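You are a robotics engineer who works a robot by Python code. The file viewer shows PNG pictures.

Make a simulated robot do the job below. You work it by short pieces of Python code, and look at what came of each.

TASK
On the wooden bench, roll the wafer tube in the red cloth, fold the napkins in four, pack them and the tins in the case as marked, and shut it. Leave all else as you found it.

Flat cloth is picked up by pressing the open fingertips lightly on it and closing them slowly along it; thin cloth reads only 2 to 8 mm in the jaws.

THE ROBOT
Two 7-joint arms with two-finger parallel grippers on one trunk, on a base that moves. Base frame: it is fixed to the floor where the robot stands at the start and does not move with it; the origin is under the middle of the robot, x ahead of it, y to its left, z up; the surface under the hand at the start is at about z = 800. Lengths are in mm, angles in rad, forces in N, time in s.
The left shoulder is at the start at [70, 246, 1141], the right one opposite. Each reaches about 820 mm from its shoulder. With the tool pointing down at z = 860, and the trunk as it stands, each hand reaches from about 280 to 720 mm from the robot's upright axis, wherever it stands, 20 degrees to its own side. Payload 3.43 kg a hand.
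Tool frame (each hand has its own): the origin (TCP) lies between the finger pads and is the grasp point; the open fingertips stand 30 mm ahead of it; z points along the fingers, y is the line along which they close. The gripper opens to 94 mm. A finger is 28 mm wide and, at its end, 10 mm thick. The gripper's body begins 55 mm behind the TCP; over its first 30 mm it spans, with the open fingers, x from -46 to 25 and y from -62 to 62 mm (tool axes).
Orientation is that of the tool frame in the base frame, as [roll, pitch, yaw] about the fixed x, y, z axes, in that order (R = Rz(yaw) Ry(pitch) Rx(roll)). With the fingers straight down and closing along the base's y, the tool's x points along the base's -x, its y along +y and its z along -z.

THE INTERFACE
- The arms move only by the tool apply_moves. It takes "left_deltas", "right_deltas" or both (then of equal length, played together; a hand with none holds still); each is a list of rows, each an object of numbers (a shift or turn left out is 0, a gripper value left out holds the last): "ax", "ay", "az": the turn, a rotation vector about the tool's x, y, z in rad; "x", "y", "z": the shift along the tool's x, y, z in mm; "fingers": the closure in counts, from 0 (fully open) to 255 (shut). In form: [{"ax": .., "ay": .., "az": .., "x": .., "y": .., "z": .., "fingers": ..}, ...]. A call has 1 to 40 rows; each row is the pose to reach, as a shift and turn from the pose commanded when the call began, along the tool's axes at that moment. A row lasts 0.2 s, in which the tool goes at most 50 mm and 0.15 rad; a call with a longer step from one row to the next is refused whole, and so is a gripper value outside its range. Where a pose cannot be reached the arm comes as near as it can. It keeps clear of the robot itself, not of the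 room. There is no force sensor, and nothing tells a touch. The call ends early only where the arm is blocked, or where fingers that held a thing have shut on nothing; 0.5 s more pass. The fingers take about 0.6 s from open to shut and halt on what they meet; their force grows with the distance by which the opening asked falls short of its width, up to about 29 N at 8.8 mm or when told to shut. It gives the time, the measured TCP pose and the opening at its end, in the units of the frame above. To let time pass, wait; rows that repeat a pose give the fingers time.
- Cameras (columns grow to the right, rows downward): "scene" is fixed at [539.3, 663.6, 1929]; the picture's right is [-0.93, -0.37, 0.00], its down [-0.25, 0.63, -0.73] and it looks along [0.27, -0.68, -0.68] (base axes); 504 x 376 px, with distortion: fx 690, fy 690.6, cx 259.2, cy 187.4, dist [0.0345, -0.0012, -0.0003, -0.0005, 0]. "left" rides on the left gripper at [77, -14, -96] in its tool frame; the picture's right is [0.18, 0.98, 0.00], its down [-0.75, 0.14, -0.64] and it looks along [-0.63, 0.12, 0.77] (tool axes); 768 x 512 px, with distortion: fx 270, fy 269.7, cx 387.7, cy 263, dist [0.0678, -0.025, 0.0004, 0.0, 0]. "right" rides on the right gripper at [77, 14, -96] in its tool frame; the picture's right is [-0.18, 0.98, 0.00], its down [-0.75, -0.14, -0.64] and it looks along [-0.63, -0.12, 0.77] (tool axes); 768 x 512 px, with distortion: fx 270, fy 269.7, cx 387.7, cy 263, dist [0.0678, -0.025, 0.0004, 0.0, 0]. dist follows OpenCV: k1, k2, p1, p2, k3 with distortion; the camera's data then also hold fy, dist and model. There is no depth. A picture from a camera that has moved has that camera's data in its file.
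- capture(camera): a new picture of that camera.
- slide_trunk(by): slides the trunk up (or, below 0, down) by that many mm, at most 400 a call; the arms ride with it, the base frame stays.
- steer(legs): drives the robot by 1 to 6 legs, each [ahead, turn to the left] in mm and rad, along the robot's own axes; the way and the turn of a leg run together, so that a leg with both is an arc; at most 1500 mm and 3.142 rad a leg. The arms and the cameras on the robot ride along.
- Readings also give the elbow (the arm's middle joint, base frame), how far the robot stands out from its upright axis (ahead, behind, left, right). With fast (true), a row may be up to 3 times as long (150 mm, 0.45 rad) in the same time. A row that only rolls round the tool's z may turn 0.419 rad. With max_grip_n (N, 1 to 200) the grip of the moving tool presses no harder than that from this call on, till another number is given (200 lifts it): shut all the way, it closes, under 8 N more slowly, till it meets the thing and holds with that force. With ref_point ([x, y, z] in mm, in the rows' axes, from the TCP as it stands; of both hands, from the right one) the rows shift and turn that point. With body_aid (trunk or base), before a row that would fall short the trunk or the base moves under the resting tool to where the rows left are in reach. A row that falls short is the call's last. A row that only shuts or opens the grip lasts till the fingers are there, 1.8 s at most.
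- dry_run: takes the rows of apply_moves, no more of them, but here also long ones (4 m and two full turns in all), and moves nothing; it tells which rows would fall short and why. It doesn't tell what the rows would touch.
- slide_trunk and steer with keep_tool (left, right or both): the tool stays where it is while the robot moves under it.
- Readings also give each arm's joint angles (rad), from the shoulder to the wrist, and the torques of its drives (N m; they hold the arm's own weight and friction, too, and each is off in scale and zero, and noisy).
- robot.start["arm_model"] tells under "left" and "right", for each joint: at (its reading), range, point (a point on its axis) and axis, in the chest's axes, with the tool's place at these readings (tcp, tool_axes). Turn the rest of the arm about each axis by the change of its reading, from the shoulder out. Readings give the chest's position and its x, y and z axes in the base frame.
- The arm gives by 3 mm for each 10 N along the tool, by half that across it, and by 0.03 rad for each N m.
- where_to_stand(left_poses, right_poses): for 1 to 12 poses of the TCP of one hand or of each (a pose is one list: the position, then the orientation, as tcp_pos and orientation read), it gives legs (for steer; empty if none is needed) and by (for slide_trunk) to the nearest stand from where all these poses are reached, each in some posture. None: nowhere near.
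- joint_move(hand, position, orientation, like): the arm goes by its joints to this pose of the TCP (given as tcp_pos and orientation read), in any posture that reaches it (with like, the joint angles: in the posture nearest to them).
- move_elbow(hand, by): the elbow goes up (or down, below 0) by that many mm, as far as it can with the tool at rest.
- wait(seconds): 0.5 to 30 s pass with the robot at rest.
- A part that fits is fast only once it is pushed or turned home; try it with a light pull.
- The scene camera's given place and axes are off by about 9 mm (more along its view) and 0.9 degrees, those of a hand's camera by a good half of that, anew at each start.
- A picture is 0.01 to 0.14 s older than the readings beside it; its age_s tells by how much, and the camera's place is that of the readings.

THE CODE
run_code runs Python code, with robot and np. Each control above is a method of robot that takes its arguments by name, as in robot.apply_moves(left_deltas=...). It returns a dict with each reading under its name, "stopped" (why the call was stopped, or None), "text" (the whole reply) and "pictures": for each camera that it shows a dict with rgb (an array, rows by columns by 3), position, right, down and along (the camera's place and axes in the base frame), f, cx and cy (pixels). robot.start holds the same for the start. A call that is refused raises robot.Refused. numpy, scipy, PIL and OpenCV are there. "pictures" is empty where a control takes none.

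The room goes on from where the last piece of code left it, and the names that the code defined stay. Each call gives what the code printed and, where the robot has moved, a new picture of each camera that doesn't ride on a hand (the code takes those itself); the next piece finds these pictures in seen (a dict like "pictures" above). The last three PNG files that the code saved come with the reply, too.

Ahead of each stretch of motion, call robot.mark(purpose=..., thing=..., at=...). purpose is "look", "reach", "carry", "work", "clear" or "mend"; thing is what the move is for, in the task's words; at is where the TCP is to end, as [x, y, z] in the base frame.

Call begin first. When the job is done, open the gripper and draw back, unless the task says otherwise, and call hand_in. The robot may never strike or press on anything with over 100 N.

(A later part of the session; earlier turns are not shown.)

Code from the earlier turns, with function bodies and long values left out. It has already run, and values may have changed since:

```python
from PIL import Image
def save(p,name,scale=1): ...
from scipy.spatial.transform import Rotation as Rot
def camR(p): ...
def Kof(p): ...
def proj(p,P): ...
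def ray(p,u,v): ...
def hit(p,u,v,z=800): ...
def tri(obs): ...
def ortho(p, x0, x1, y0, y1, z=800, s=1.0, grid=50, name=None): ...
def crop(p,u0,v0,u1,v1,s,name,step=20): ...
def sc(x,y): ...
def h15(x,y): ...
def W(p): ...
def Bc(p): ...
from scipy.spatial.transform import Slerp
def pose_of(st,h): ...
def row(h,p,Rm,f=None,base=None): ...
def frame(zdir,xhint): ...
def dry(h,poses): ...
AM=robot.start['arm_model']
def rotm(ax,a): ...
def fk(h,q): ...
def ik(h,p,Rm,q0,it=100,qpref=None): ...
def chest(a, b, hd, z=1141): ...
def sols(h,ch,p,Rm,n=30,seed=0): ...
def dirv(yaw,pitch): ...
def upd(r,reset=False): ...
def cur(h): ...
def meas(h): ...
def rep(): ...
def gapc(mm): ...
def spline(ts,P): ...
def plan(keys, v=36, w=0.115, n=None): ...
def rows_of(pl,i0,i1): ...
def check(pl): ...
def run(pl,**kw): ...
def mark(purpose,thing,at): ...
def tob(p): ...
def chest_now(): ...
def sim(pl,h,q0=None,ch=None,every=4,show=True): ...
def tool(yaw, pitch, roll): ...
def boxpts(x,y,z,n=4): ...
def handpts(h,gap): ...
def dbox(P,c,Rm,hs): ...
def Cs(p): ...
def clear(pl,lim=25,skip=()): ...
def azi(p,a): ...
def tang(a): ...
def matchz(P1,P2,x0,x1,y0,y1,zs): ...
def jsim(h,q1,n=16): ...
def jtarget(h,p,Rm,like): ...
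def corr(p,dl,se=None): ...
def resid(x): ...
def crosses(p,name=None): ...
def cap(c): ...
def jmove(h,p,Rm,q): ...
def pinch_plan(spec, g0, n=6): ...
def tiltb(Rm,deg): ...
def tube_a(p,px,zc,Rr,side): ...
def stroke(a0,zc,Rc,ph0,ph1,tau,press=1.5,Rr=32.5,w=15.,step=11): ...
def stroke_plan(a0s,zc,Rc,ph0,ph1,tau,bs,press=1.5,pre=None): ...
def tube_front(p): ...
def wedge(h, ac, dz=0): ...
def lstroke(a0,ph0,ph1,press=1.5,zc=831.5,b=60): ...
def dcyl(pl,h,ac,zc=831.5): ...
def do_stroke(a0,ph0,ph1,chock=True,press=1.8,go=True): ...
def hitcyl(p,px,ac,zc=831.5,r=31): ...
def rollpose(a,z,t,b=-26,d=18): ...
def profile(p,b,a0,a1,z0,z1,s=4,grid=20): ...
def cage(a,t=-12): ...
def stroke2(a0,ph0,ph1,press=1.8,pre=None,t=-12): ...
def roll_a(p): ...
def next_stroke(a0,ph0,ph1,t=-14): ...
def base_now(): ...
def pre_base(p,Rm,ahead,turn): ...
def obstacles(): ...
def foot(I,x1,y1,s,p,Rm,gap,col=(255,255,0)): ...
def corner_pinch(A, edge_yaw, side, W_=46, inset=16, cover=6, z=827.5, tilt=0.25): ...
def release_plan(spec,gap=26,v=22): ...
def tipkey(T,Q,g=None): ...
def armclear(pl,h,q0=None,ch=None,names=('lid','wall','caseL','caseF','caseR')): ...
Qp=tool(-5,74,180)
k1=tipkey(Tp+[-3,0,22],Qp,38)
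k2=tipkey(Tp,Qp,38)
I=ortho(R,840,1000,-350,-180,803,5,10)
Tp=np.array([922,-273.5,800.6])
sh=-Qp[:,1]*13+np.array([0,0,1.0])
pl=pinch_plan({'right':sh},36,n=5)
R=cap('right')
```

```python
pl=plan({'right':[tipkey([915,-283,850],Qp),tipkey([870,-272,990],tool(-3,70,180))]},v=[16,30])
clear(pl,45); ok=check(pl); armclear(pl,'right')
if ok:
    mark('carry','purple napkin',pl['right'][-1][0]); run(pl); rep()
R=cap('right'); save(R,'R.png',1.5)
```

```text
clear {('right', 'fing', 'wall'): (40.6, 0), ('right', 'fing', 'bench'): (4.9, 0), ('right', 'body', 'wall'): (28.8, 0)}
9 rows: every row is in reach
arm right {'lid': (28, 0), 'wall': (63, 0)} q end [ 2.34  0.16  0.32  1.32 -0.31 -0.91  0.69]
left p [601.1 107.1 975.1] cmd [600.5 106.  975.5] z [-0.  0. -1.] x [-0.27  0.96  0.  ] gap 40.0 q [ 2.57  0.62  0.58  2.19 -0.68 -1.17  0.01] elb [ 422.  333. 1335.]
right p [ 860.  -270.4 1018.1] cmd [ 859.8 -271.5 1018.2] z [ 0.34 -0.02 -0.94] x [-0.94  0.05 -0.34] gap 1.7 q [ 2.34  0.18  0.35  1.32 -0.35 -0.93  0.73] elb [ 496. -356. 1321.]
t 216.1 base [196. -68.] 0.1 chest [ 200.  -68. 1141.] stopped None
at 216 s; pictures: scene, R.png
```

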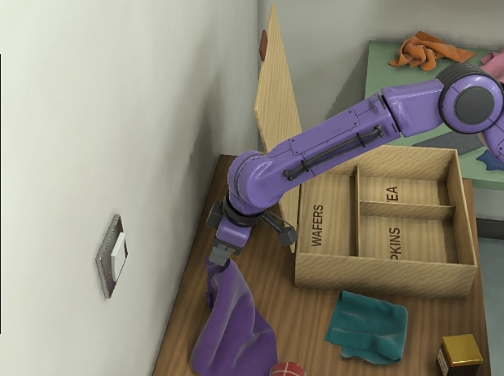

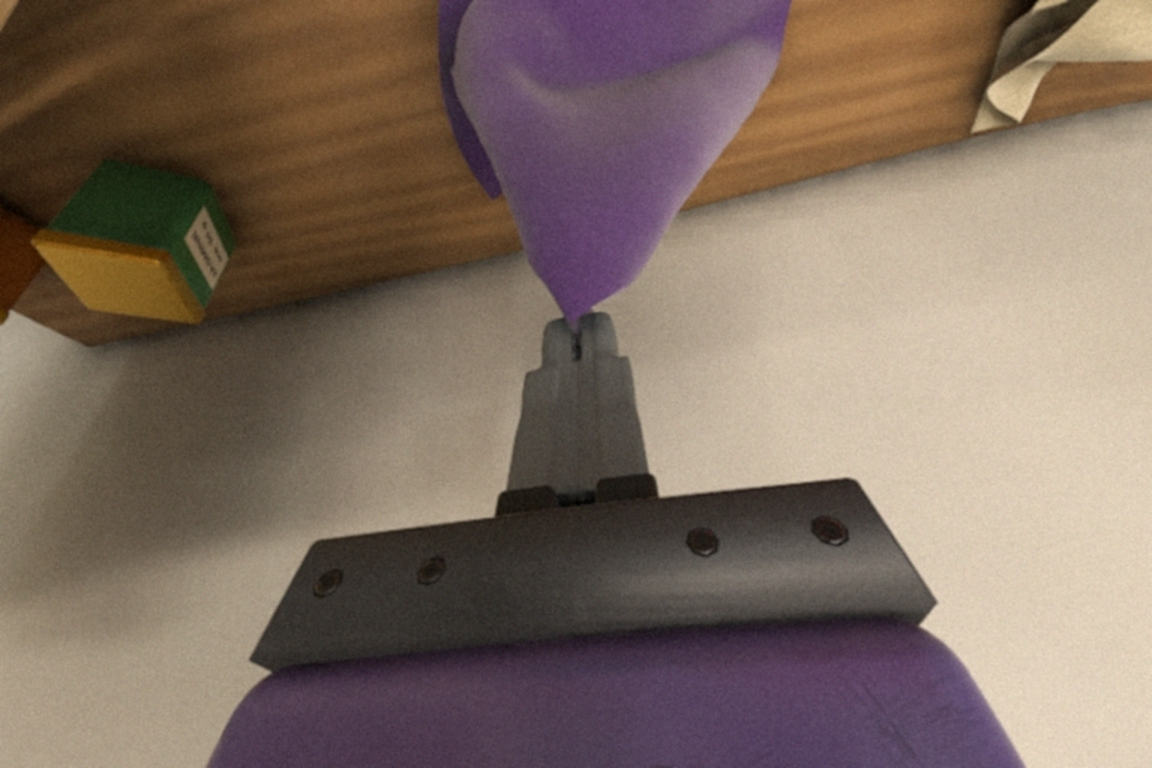

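```python
kr=[tipkey([835,-268,1150],tool(0,66,180)),tipkey([760,-255,1215],tool(0,68,180)),tipkey([610,-190,1212],tool(0,74,180))]
kl=[([596,104,978],tool(-80,70,180),50),([592,100,984],tool(-85,48,180),60),([590,90,990],tool(-88,25,180),66)]
pl=plan({'right':kr,'left':kl},v=[34,30,28])
clear(pl,45); ok=check(pl); armclear(pl,'right'); sim(pl,'left'); print(np.array(AM['left']['range']).round(2).tolist(),np.array(AM['right']['range']).round(2).tolist())
```

```text
clear {('right', 'body', 'lid'): (43.2, 3), 'hands': (300, 0)}
15 rows: every row is in reach
arm right {'lid': (58, 0)} q end [ 2.95  0.56  0.91  1.89 -0.2  -1.71  1.47]
0 [600. 106. 976.] [ 2.58  0.69  0.58  2.21 -0.71 -1.13 -0.03] [ 415.  350. 1326.] 0.0 0.0
4 [596. 104. 978.] [ 2.57  0.98  0.56  2.28 -0.79 -1.02 -0.25] [ 384.  410. 1274.] 0.0 0.0
8 [592. 100. 984.] [ 2.45  1.31  0.59  2.28 -0.67 -0.95 -0.66] [ 344.  455. 1194.] 0.0 0.0
12 [590.  92. 989.] [ 2.3   1.41  0.65  2.25 -0.42 -0.88 -1.03] [ 331.  462. 1165.] 0.0 0.0
14 [590.  90. 990.] [ 2.21  1.43  0.68  2.22 -0.23 -0.87 -1.25] [ 329.  463. 1158.] 0.0 0.0
[[-1.15, 2.97], [-0.4, 2.57], [-2.57, 2.57], [0.03, 2.51], [-2.86, 2.86], [-2.86, 2.86], [-3.0, 3.0]] [[-1.15, 2.97], [-0.4, 2.57], [-2.57, 2.57], [0.03, 2.51], [-2.86, 2.86], [-2.86, 2.86], [-3.0, 3.0]]
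at 217 s; pictures: scene
```

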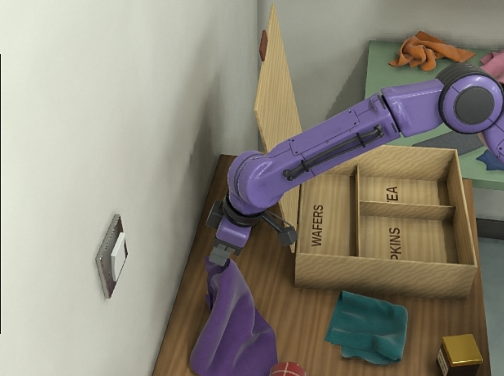

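```python
kr=[tipkey([835,-268,1150],tool(0,64,180)),tipkey([760,-255,1212],tool(0,62,180)),tipkey([610,-190,1208],tool(0,64,180))]
pl=plan({'right':kr,'left':kl},v=[34,30,24])
clear(pl,45); ok=check(pl); armclear(pl,'right')
if ok:
    mark('carry','purple napkin',pl['right'][-1][0]); run(pl); rep()
R=cap('right'); L=cap('left'); S=cap('scene'); save(R,'R.png',1.5); save(L,'L.png',1.5); crop(S,200,150,504,376,3.5,'c3.png',20)
```

```text
clear {('right', 'body', 'lid'): (43.2, 3), 'hands': (300, 0)}
16 rows: every row is in reach
arm right {'lid': (59, 0)} q end [ 2.95  0.66  0.99  2.04 -0.43 -1.62  1.57]
left p [590.3  90.3 989.3] cmd [590.  90. 990.] z [ 0.03 -0.91 -0.42] x [-0.02  0.42 -0.91] gap 66.0 q [ 2.23  1.43  0.66  2.22 -0.23 -0.87 -1.26] elb [ 330.  463. 1159.]
right p [ 597.2 -189.1 1234.7] cmd [ 596.8 -190.  1235. ] z [ 0.44 -0.01 -0.9 ] x [-0.9   0.   -0.44] gap 1.7 q [ 2.96  0.64  0.97  2.03 -0.42 -1.61  1.56] elb [ 331. -468. 1381.]
t 220.4 base [196. -68.] 0.1 chest [ 200.  -68. 1141.] stopped None
at 221 s; pictures: scene, R.png, L.png, c3.png
```

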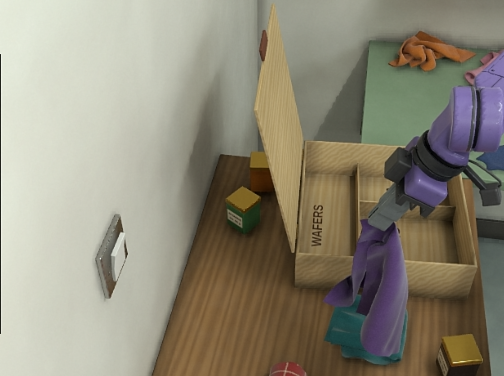

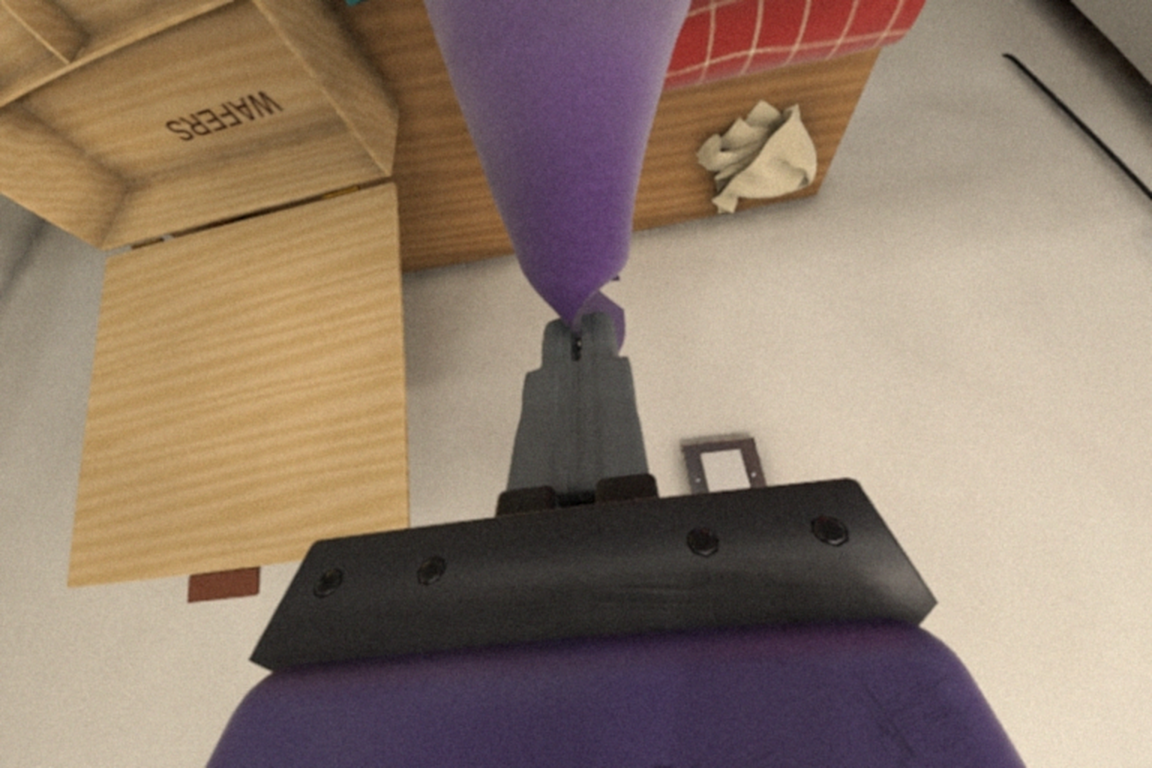

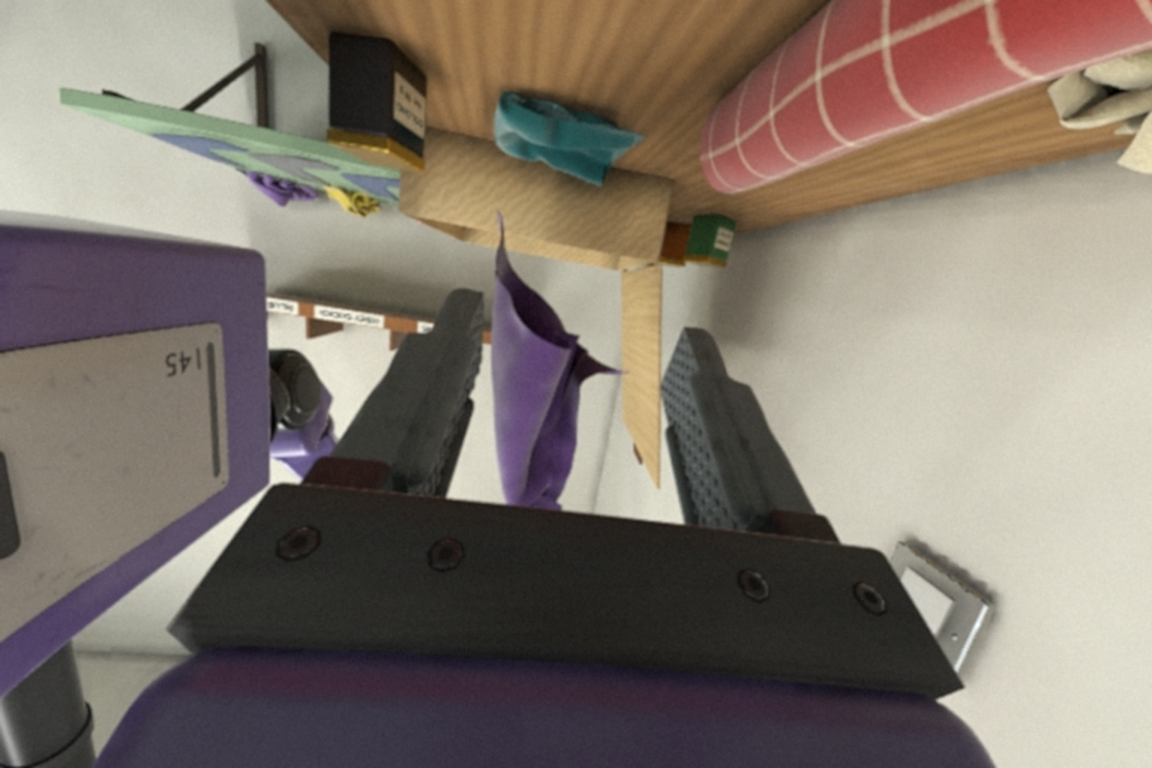

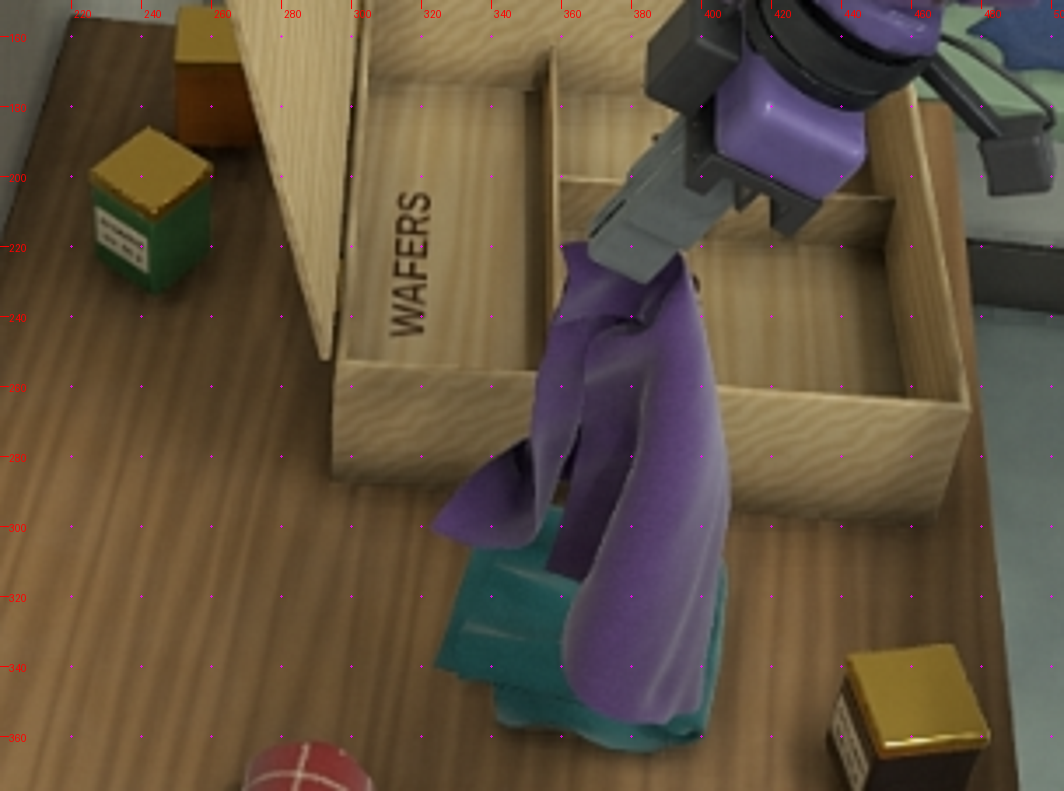

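```python
def rot180(fn):
    Image.open(fn).rotate(180).save(fn)
L9,S9,R9=L,S,R
crop(L,300,130,440,350,5,'c1.png',10); crop(S,310,205,420,365,7,'c2.png',10)
print(tri([(L,415,248.5),(S,322.5,300)]), tri([(L,385,223),(S,356,312)]), tri([(L,332.5,141),(S,398,356)]))
print('tips in scene',proj(S,np.array([[610,-189,1207.]])), 'lid corner',proj(S,np.array([[741,-379,903.],[394,-397,903]])))
```

```text
(array([ 673.27, -178.96, 1031.04]), [1.9, 1.9]) (array([ 619.92, -184.66, 1001.53]), [1.4, 1.4]) (array([ 537.26, -173.98,  908.53]), [0.4, 0.4])
tips in scene [[375.4  224.11]] lid corner [[293.12 255.68]
 [472.93 268.77]]
at 221 s; pictures: c1.png, c2.png
```

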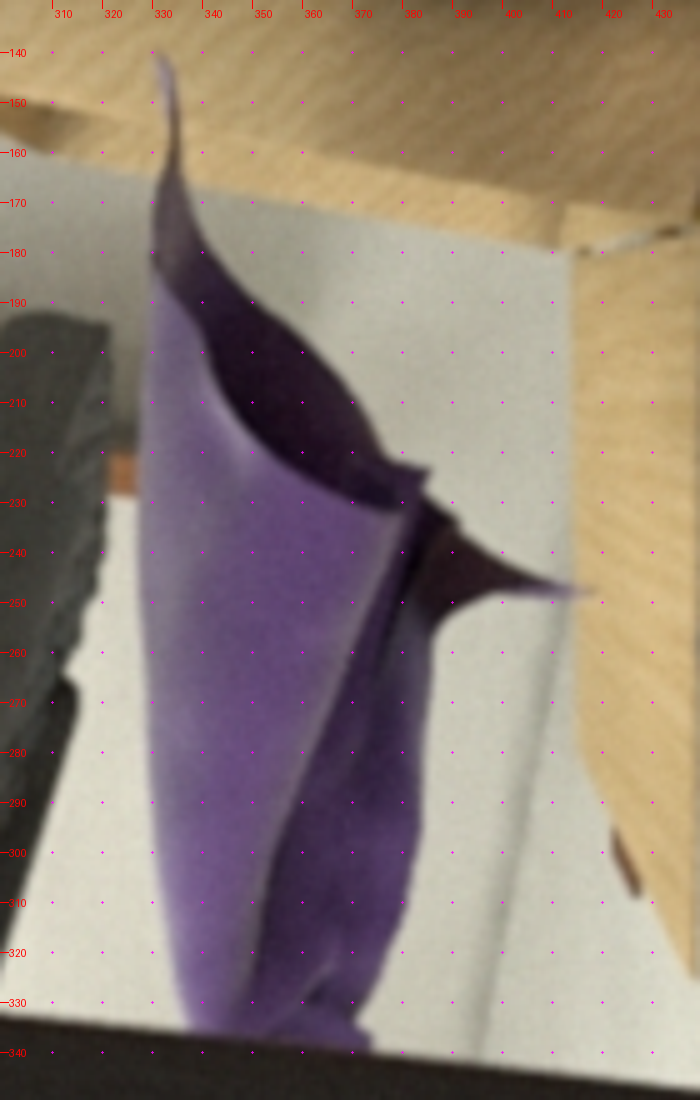

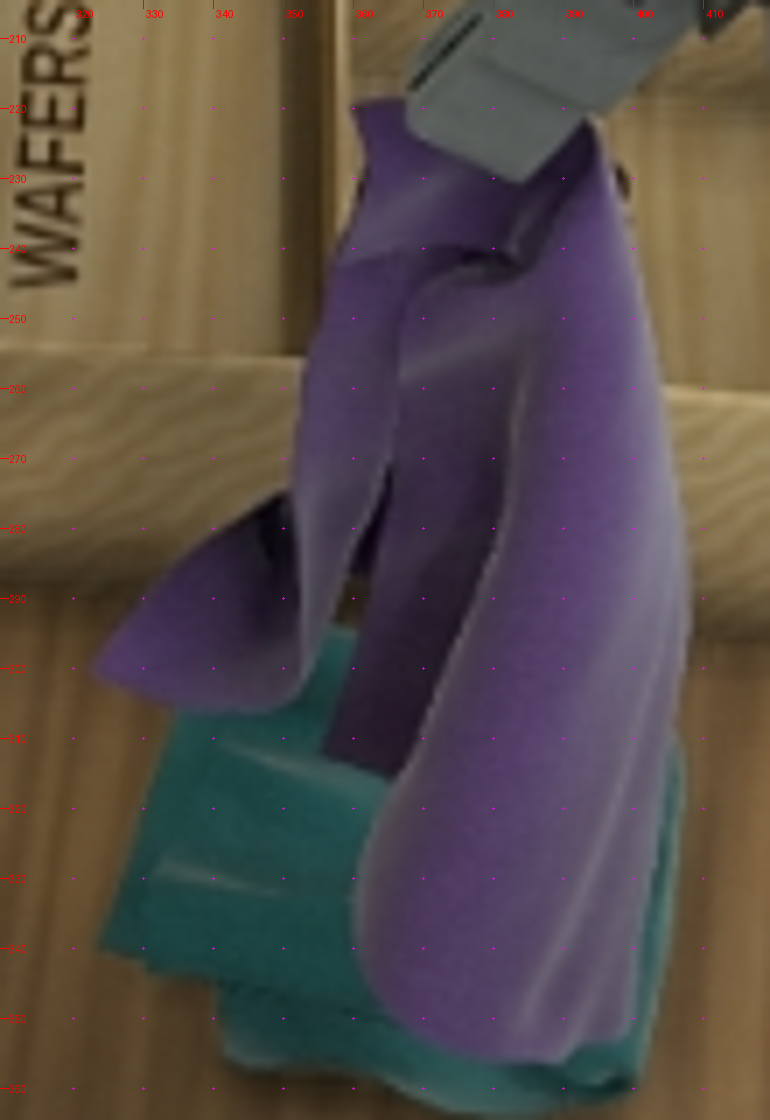

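```python
QLg=tool(-80,5,90)
if QLg[0,0]<0: QLg=tool(-80,5,-90)
print(QLg.round(2))
pl=plan({'right':[tipkey([610,-187,1172],tool(75,66,180))],'left':[([600,-30,1000],QLg,50)]},v=30,w=0.125)
clear(pl,45); ok=check(pl); armclear(pl,'right'); sim(pl,'left')
```

```text
[[ 0.98  0.02  0.17]
 [ 0.17 -0.09 -0.98]
 [ 0.    1.   -0.09]]
clear {'hands': (181, 12)}
13 rows: every row is in reach
arm right {} q end [ 2.48  0.96  1.26  1.98 -0.31 -1.66  0.2 ]
0 [590.  85. 990.] [ 2.2   1.44  0.67  2.24 -0.24 -0.82 -1.39] [ 328.  463. 1157.] 0.0 0.0
4 [594.  46. 994.] [ 2.03  1.37  0.8   2.3  -0.16 -0.55 -2.07] [ 347.  458. 1157.] 0.0 0.0
8 [598.  -2. 998.] [ 1.64  1.26  1.15  2.31  0.04 -0.35 -2.86] [ 382.  447. 1137.] 0.0 0.0
12 [ 600.  -30. 1000.] [ 0.79  1.15  1.97  2.25 -0.42 -0.4  -2.98] [ 378.  432. 1050.] 0.0 0.0
at 223 s; pictures: scene
```

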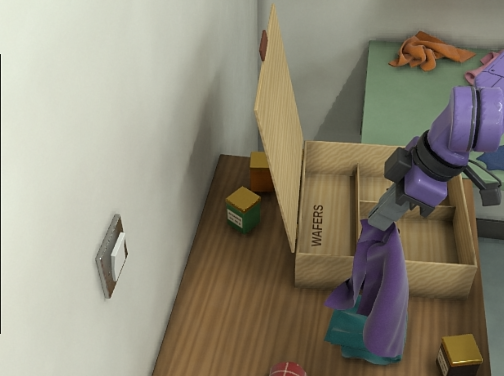

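```python
QLg=tool(-80,8,120)
if QLg[0,0]<0: QLg=tool(-80,8,-120)
print(QLg.round(2))
pl=plan({'right':[tipkey([610,-187,1172],tool(75,66,180))],'left':[([600,-25,1003],QLg,52)]},v=30,w=0.115)
clear(pl,45); ok=check(pl); armclear(pl,'right'); sim(pl,'left')
if ok:
    mark('reach','purple napkin',pl['left'][-1][0]); run(pl); rep()
R=cap('right'); L=cap('left'); S=cap('scene'); save(L,'L.png',1.5); crop(S,280,190,504,376,5,'c3.png',10)
```

```text
[[ 0.84  0.51  0.17]
 [ 0.22 -0.03 -0.98]
 [-0.5   0.86 -0.14]]
clear {'hands': (181, 11)}
12 rows: every row is in reach
arm right {} q end [ 2.48  0.96  1.26  1.98 -0.31 -1.66  0.2 ]
0 [590.  85. 991.] [ 2.2   1.43  0.67  2.23 -0.23 -0.82 -1.37] [ 329.  463. 1158.] 0.0 0.0
4 [594.  43. 995.] [ 2.04  1.35  0.8   2.29 -0.12 -0.57 -1.91] [ 354.  456. 1161.] 0.0 0.0
8 [ 598.   -5. 1001.] [ 1.71  1.24  1.09  2.29  0.05 -0.37 -2.52] [ 389.  444. 1144.] 0.0 0.0
11 [ 600.  -25. 1003.] [ 1.44  1.2   1.34  2.27  0.13 -0.34 -2.9 ] [ 399.  437. 1117.] 0.0 0.0
left p [ 599.8  -24.5 1002.4] cmd [ 600.  -25. 1003.] z [ 0.17 -0.98 -0.14] x [ 0.84  0.22 -0.49] gap 51.0 q [ 1.36  1.2   1.41  2.27  0.03 -0.35 -2.83] elb [ 397.  438. 1110.]
right p [ 607.7 -197.7 1199.3] cmd [ 606.8 -198.8 1199.4] z [ 0.1   0.4  -0.91] x [-0.24 -0.88 -0.41] gap 1.8 q [ 2.33  0.98  1.43  1.98 -0.35 -1.72  0.28] elb [ 410. -537. 1267.]
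t 226.7 base [196. -68.] 0.1 chest [ 200.  -68. 1143.] stopped None
at 227 s; pictures: scene, L.png, c3.png
```

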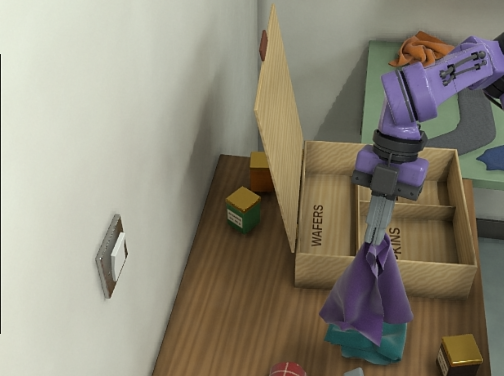

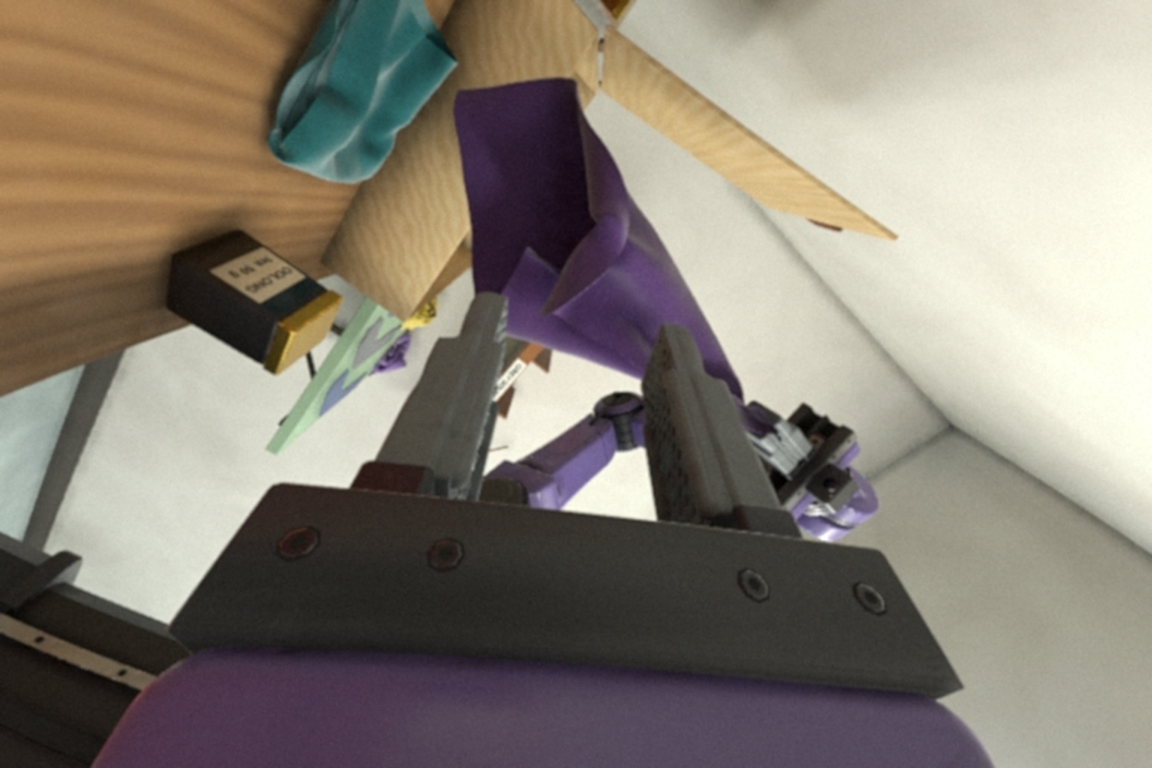

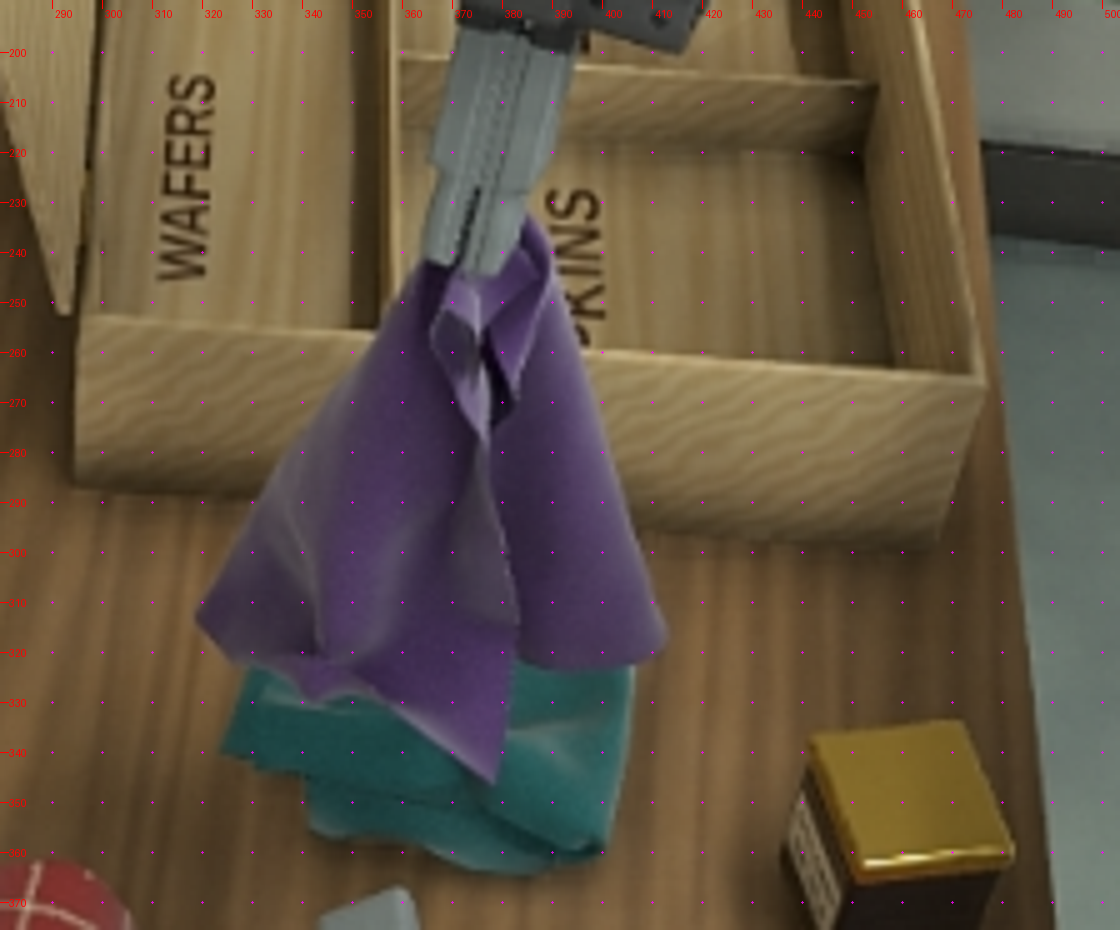

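```python
L10,S10=L,S
crop(L,300,100,460,260,6,'c1.png',10)
print(tri([(L,361,209.5),(S,378.5,346)]))
print(tri([(L,417,148),(S,342,329)]))
for uv in [(378.5,346),(360,334),(350,329),(381,325),(383,313)]:
    P=np.array([hit(S,*uv,z) for z in (960,980,1000,1020)]); print(uv,P.round().tolist(),proj(L,P).round().tolist())
p,Q=meas('left'); print(proj(S,np.array([p+Q@[x,25.5,30] for x in (-14,14)])))
```

```text
(array([ 580.56, -131.57,  991.44]), [1.1, 1.1])
(array([ 641.99, -151.27,  996.66]), [2.8, 2.8])
(378.5, 346) [[576.0, -153.0, 960.0], [578.0, -139.0, 980.0], [580.0, -125.0, 1000.0], [582.0, -111.0, 1020.0]] [[330.0, 183.0], [348.0, 201.0], [368.0, 220.0], [388.0, 240.0]]
(360, 334) [[607.0, -172.0, 960.0], [609.0, -158.0, 980.0], [610.0, -144.0, 1000.0], [612.0, -129.0, 1020.0]] [[355.0, 151.0], [373.0, 168.0], [392.0, 187.0], [412.0, 206.0]]
(350, 329) [[624.0, -180.0, 960.0], [625.0, -165.0, 980.0], [627.0, -151.0, 1000.0], [628.0, -136.0, 1020.0]] [[368.0, 134.0], [386.0, 151.0], [405.0, 169.0], [425.0, 188.0]]
(381, 325) [[573.0, -196.0, 960.0], [575.0, -181.0, 980.0], [577.0, -166.0, 1000.0], [579.0, -151.0, 1020.0]] [[336.0, 177.0], [352.0, 193.0], [368.0, 209.0], [385.0, 226.0]]
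(383, 313) [[570.0, -222.0, 960.0], [572.0, -206.0, 980.0], [574.0, -191.0, 1000.0], [576.0, -175.0, 1020.0]] [[338.0, 175.0], [353.0, 189.0], [368.0, 204.0], [384.0, 219.0]]
[[362.17 371.63]
 [345.26 378.22]]
at 227 s; pictures: c1.png
```

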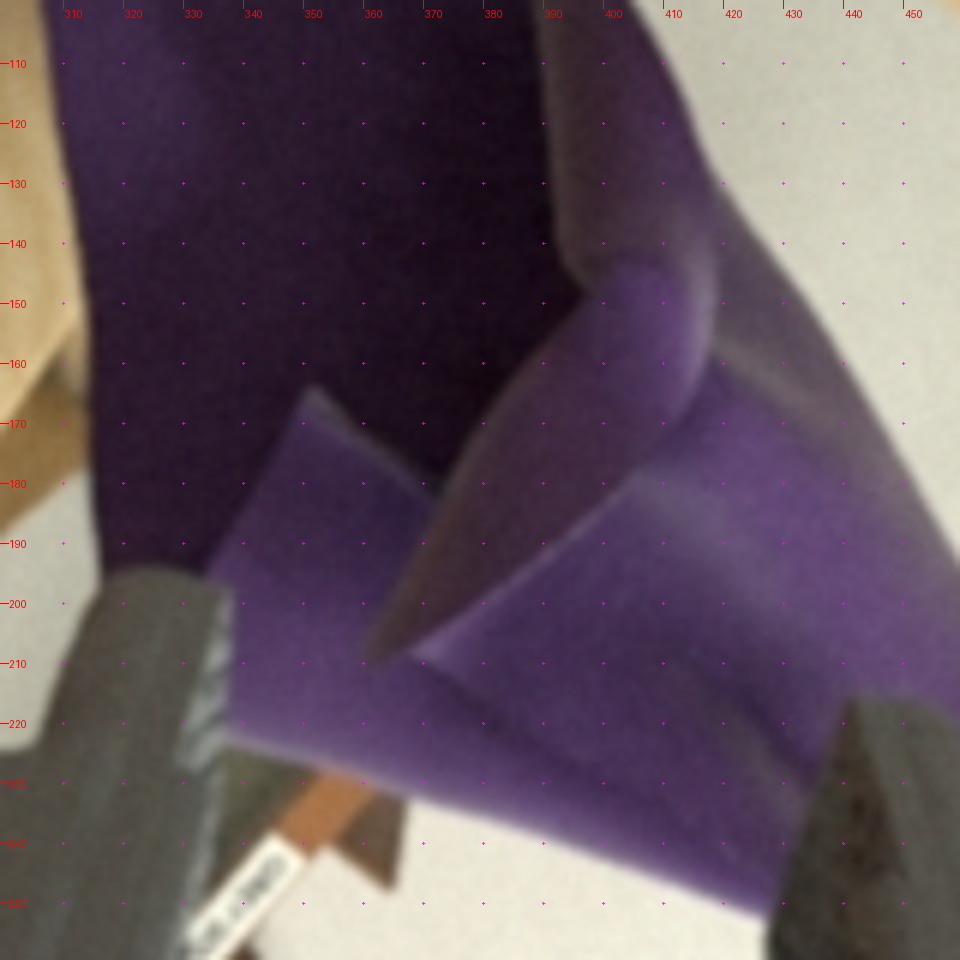

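```python
def side(yaw,pitch,roll):
    Q=tool(yaw,pitch,roll)
    return Q if Q[0,0]>=0 else tool(yaw,pitch,-roll)
QLg=side(-52,4,103); print(QLg.round(2))
Tg=np.array([599,-155,995.])
pl=plan({'left':[tipkey(Tg-48*QLg[:,2],QLg,44),tipkey(Tg,QLg,42)]},v=[24,16],w=0.11)
clear(pl,45); ok=check(pl); sim(pl,'left',every=2)
if ok:
    mark('reach','purple napkin',pl['left'][-1][0]); run(pl); rep()
L=cap('left'); S=cap('scene'); crop(L,260,100,520,320,4,'c1.png',20); crop(S,280,230,460,376,6,'c3.png',10)
```

```text
[[ 0.76  0.22  0.61]
 [ 0.61  0.08 -0.79]
 [-0.22  0.97 -0.07]]
clear {}
8 rows: left hand would fall short: row 4, 5 (row 4: joint 4, 7 at its end (1 is at the shoulder); short by 20.0 mm and 0.105 rad; another posture of the arm reaches the last pose; with body_aid the robot looks for a place from which the rows are in reach)
0 [ 592.  -34. 1003.] [ 1.23  1.21  1.51  2.35  0.   -0.15 -2.98] [ 390.  439. 1098.] 0.0 0.0
2 [ 566.  -63. 1002.] [ 1.02  1.13  1.6   2.49 -0.47  0.34 -2.98] [ 397.  428. 1066.] 8.9 0.02
4 [ 551.  -94. 1000.] [ 1.39  0.86  1.15  2.49 -0.88  1.01 -2.98] [ 473.  380. 1094.] 27.2 0.06
6 [ 572. -123.  998.] [ 1.42  0.71  1.18  2.44 -0.82  1.04 -2.97] [ 501.  348. 1096.] 0.0 0.0
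7 [ 581. -131.  997.] [ 1.42  0.68  1.2   2.4  -0.8   1.03 -2.96] [ 507.  340. 1096.] 0.0 0.0
at 228 s; pictures: scene, c1.png, c3.png
```

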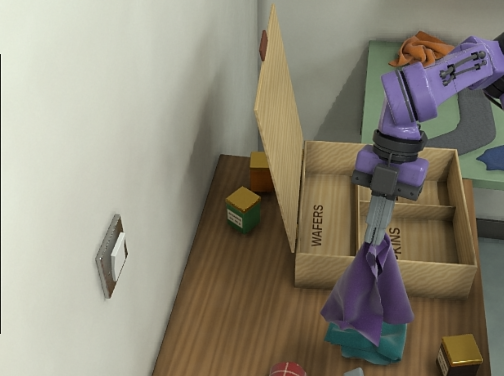

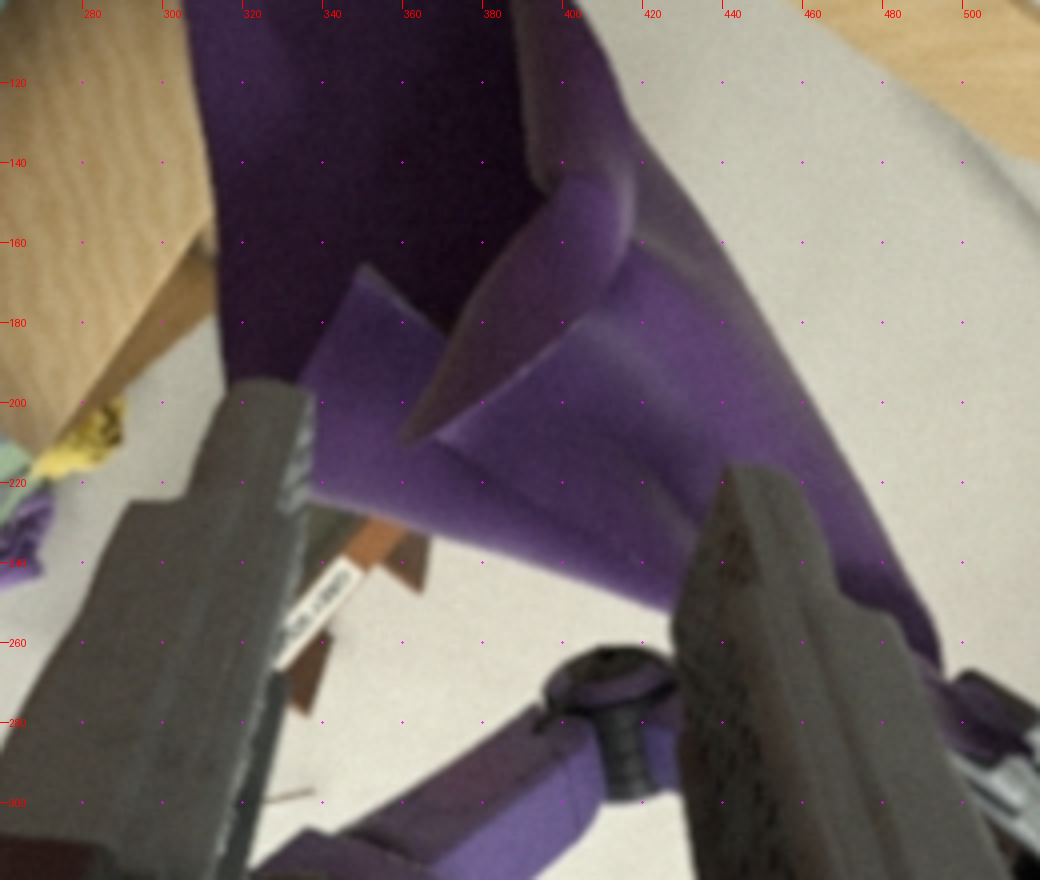

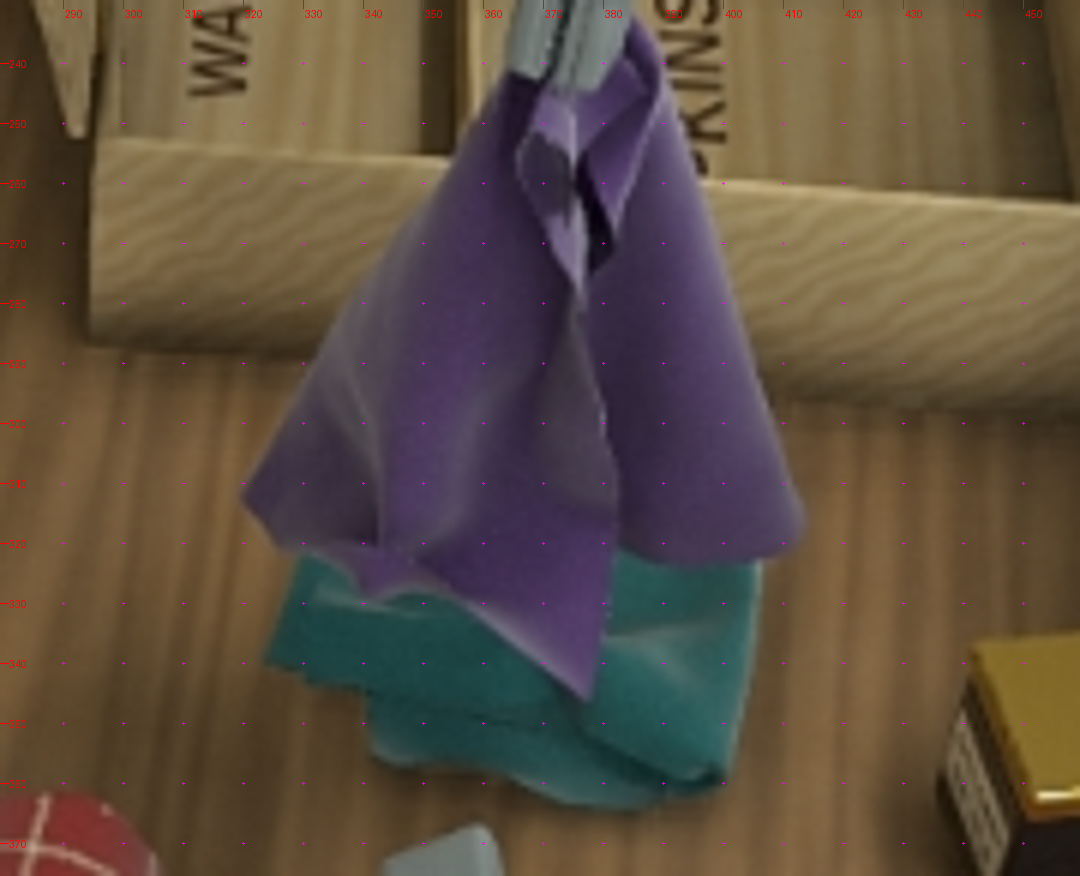

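```python
Tg=np.array([599,-155,995.])
for yaw,pitch,roll in [(-55,10,115),(-60,10,115),(-62,8,112),(-66,8,115)]:
    QLg=side(yaw,pitch,roll)
    pl=plan({'left':[tipkey([583,-122,1000],side(yaw-5,pitch,roll),44),tipkey(Tg,QLg,42)]},v=[22,14],w=0.11)
    ok=check(pl); print(yaw,pitch,roll,sim(pl,'left',show=False).round(2))
    if ok: break
if ok:
    clear(pl,45); mark('reach','purple napkin',pl['left'][-1][0]); run(pl); rep()
L=cap('left'); S=cap('scene'); crop(L,260,100,520,320,4,'c1.png',20); crop(S,280,230,460,376,6,'c3.png',10)
```

```text
7 rows: every row is in reach
-55 10 115 [ 1.3   0.75  1.38  2.41 -0.48  0.86 -2.98]
clear {}
left p [ 581.9 -130.4 1000.3] cmd [ 582.1 -130.8 1000.2] z [ 0.56 -0.81 -0.17] x [ 0.7   0.58 -0.42] gap 41.0 q [ 1.46  0.72  1.25  2.42 -0.53  0.89 -2.84] elb [ 502.  350. 1107.]
right p [ 607.8 -197.9 1199.3] cmd [ 606.8 -198.8 1199.4] z [ 0.1   0.4  -0.91] x [-0.24 -0.88 -0.41] gap 1.8 q [ 2.33  0.97  1.43  1.97 -0.35 -1.73  0.29] elb [ 410. -537. 1266.]
t 230.6 base [196. -68.] 0.1 chest [ 200.  -68. 1141.] stopped None
at 231 s; pictures: scene, c1.png, c3.png
```

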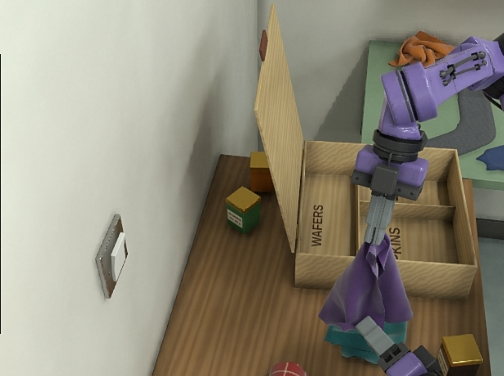

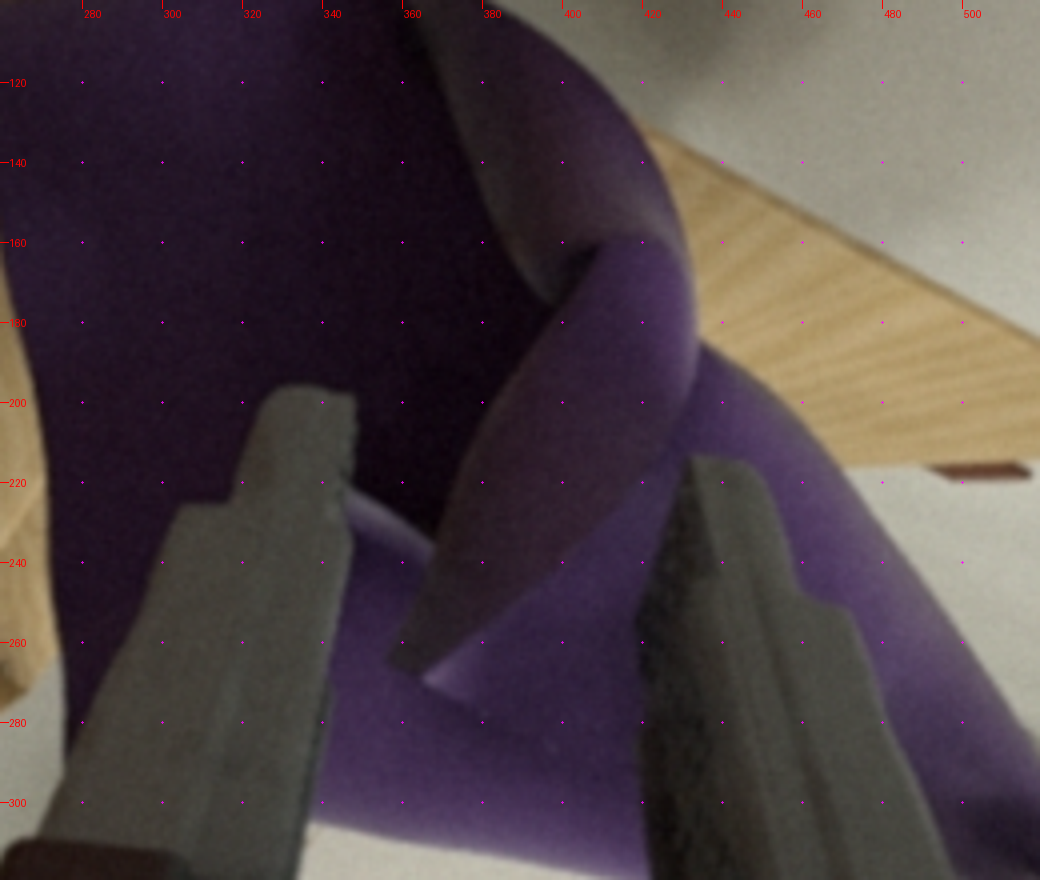

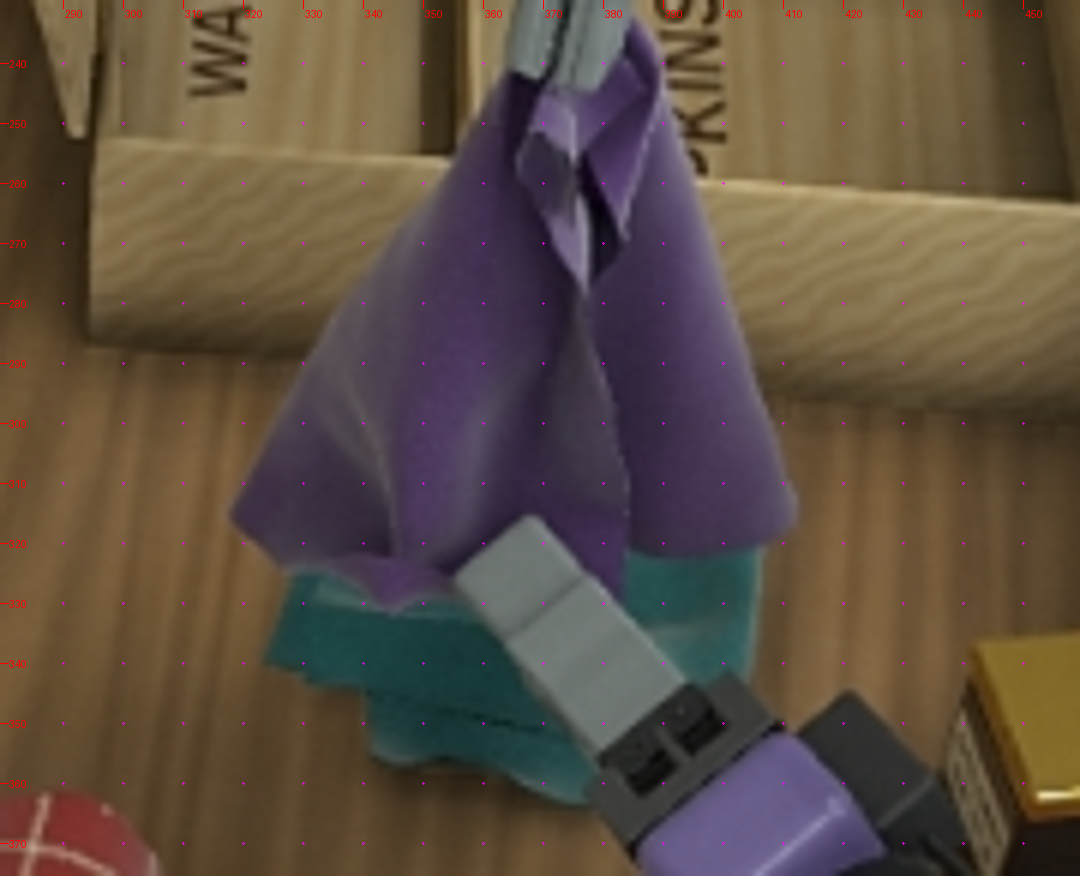

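```python
X,e=tri([(L,357.5,264.5),(L10,361,209.5)]); p,Q=meas('left'); print(X.round(),e,(Q.T@(X-p)).round())
p,Q=cur('left')
pl={'left':[(p,Q,gapc(28)),(p,Q,gapc(14)),(p,Q,255.),(p,Q,255.)]}
run(pl,max_grip_n=25); rep()
L=cap('left'); S=cap('scene'); crop(L,260,100,520,320,4,'c1.png',20)
```

```text
[ 573. -162.  995.] [0.2, 0.2] [-22. -12.  21.]
left p [ 581.8 -130.5  999.8] cmd [ 582.1 -130.8 1000.2] z [ 0.56 -0.81 -0.17] x [ 0.7   0.58 -0.42] gap 2.0 q [ 1.46  0.72  1.25  2.42 -0.53  0.89 -2.84] elb [ 502.  349. 1107.]
right p [ 607.7 -197.8 1199.3] cmd [ 606.8 -198.8 1199.4] z [ 0.1   0.4  -0.91] x [-0.24 -0.88 -0.41] gap 1.8 q [ 2.33  0.97  1.43  1.97 -0.35 -1.73  0.28] elb [ 410. -537. 1266.]
t 232.6 base [196. -68.] 0.1 chest [ 200.  -68. 1141.] stopped None
at 233 s; pictures: scene, c1.png
```

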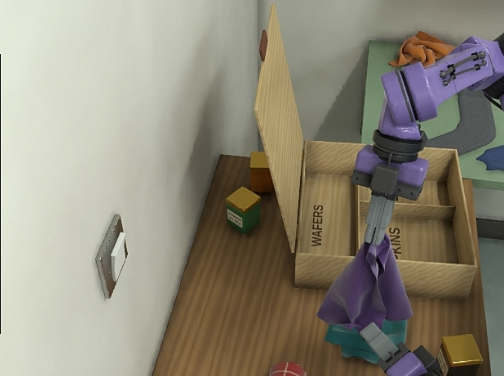

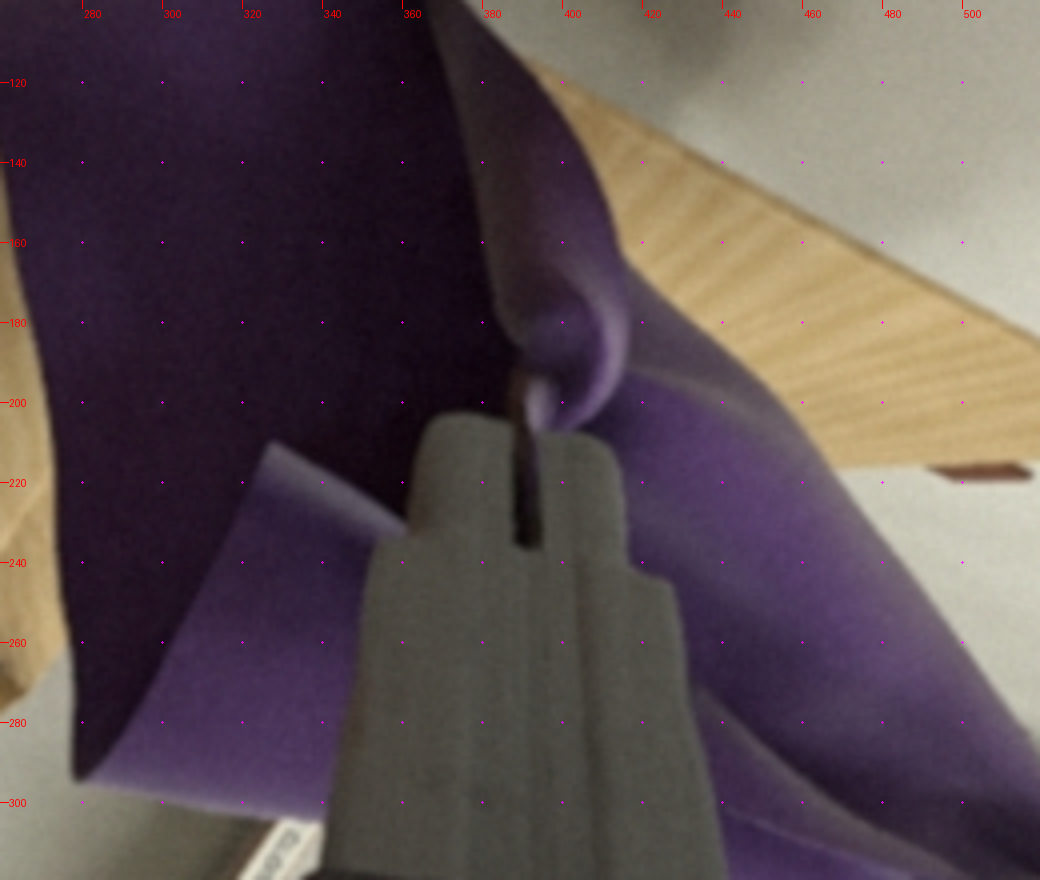

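```python
QLh=tool(-90,64,180); QRh=tool(90,72,180)
p,Q=cur('left'); Qm=Slerp([0,1],Rot.from_matrix([Q,QLh]))(0.5).as_matrix()
pl=plan({'left':[tipkey([603,-35,1030],Qm),tipkey([600,58,1120],QLh)],'right':[tipkey([606,-158,1160],tool(83,69,180)),tipkey([600,-136,1120],QRh)]},v=24,w=0.11)
print([round(np.linalg.norm((a[0]+30*a[1][:,2])-(b[0]+30*b[1][:,2]))) for a,b in zip(pl['left'],pl['right'])])
clear(pl,45); ok=check(pl); sim(pl,'left',every=3); sim(pl,'right')
```

```text
[179, 178, 177, 177, 178, 179, 177, 175, 176, 181, 188, 194]
clear {'hands': (114, 2)}
12 rows: left hand would fall short: row 3, 4, 5 (row 3: joint 4 at its end (1 is at the shoulder); short by 6.0 mm and 0.017 rad; another posture of the arm reaches the last pose; with body_aid the robot looks for a place from which the rows are in reach)
0 [ 583. -119. 1005.] [ 1.56  0.76  1.24  2.45 -0.33  0.87 -2.86] [ 498.  357. 1130.] 0.0 0.0
3 [ 588.  -56. 1028.] [ 2.06  0.95  1.06  2.49  0.47  0.62 -2.98] [ 443.  398. 1217.] 19.6 0.04
6 [ 593.    2. 1063.] [ 2.95  0.36  0.31  2.46  0.96 -0.32 -2.29] [ 349.  272. 1405.] 40.8 0.12
9 [ 598.   53. 1123.] [ 2.95  0.82  0.54  2.22 -0.23 -0.99 -0.71] [ 334.  380. 1341.] 4.5 0.01
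11 [ 600.   71. 1147.] [ 2.93  0.75  0.57  2.05 -0.02 -1.31 -0.58] [ 340.  364. 1353.] 0.0 0.0
0 [ 607. -196. 1198.] [ 2.32  0.96  1.43  1.97 -0.34 -1.74  0.27] [ 412. -535. 1267.] 0.0 0.0
4 [ 605. -174. 1191.] [ 2.3   0.88  1.44  1.94 -0.33 -1.74  0.22] [ 428. -519. 1275.] 0.0 0.0
8 [ 602. -154. 1167.] [ 2.25  0.83  1.44  1.96 -0.37 -1.7   0.17] [ 443. -507. 1274.] 0.0 0.0
11 [ 600. -145. 1149.] [ 2.21  0.8   1.44  1.97 -0.4  -1.69  0.12] [ 453. -500. 1272.] 0.0 0.0
at 233 s; pictures: scene
```

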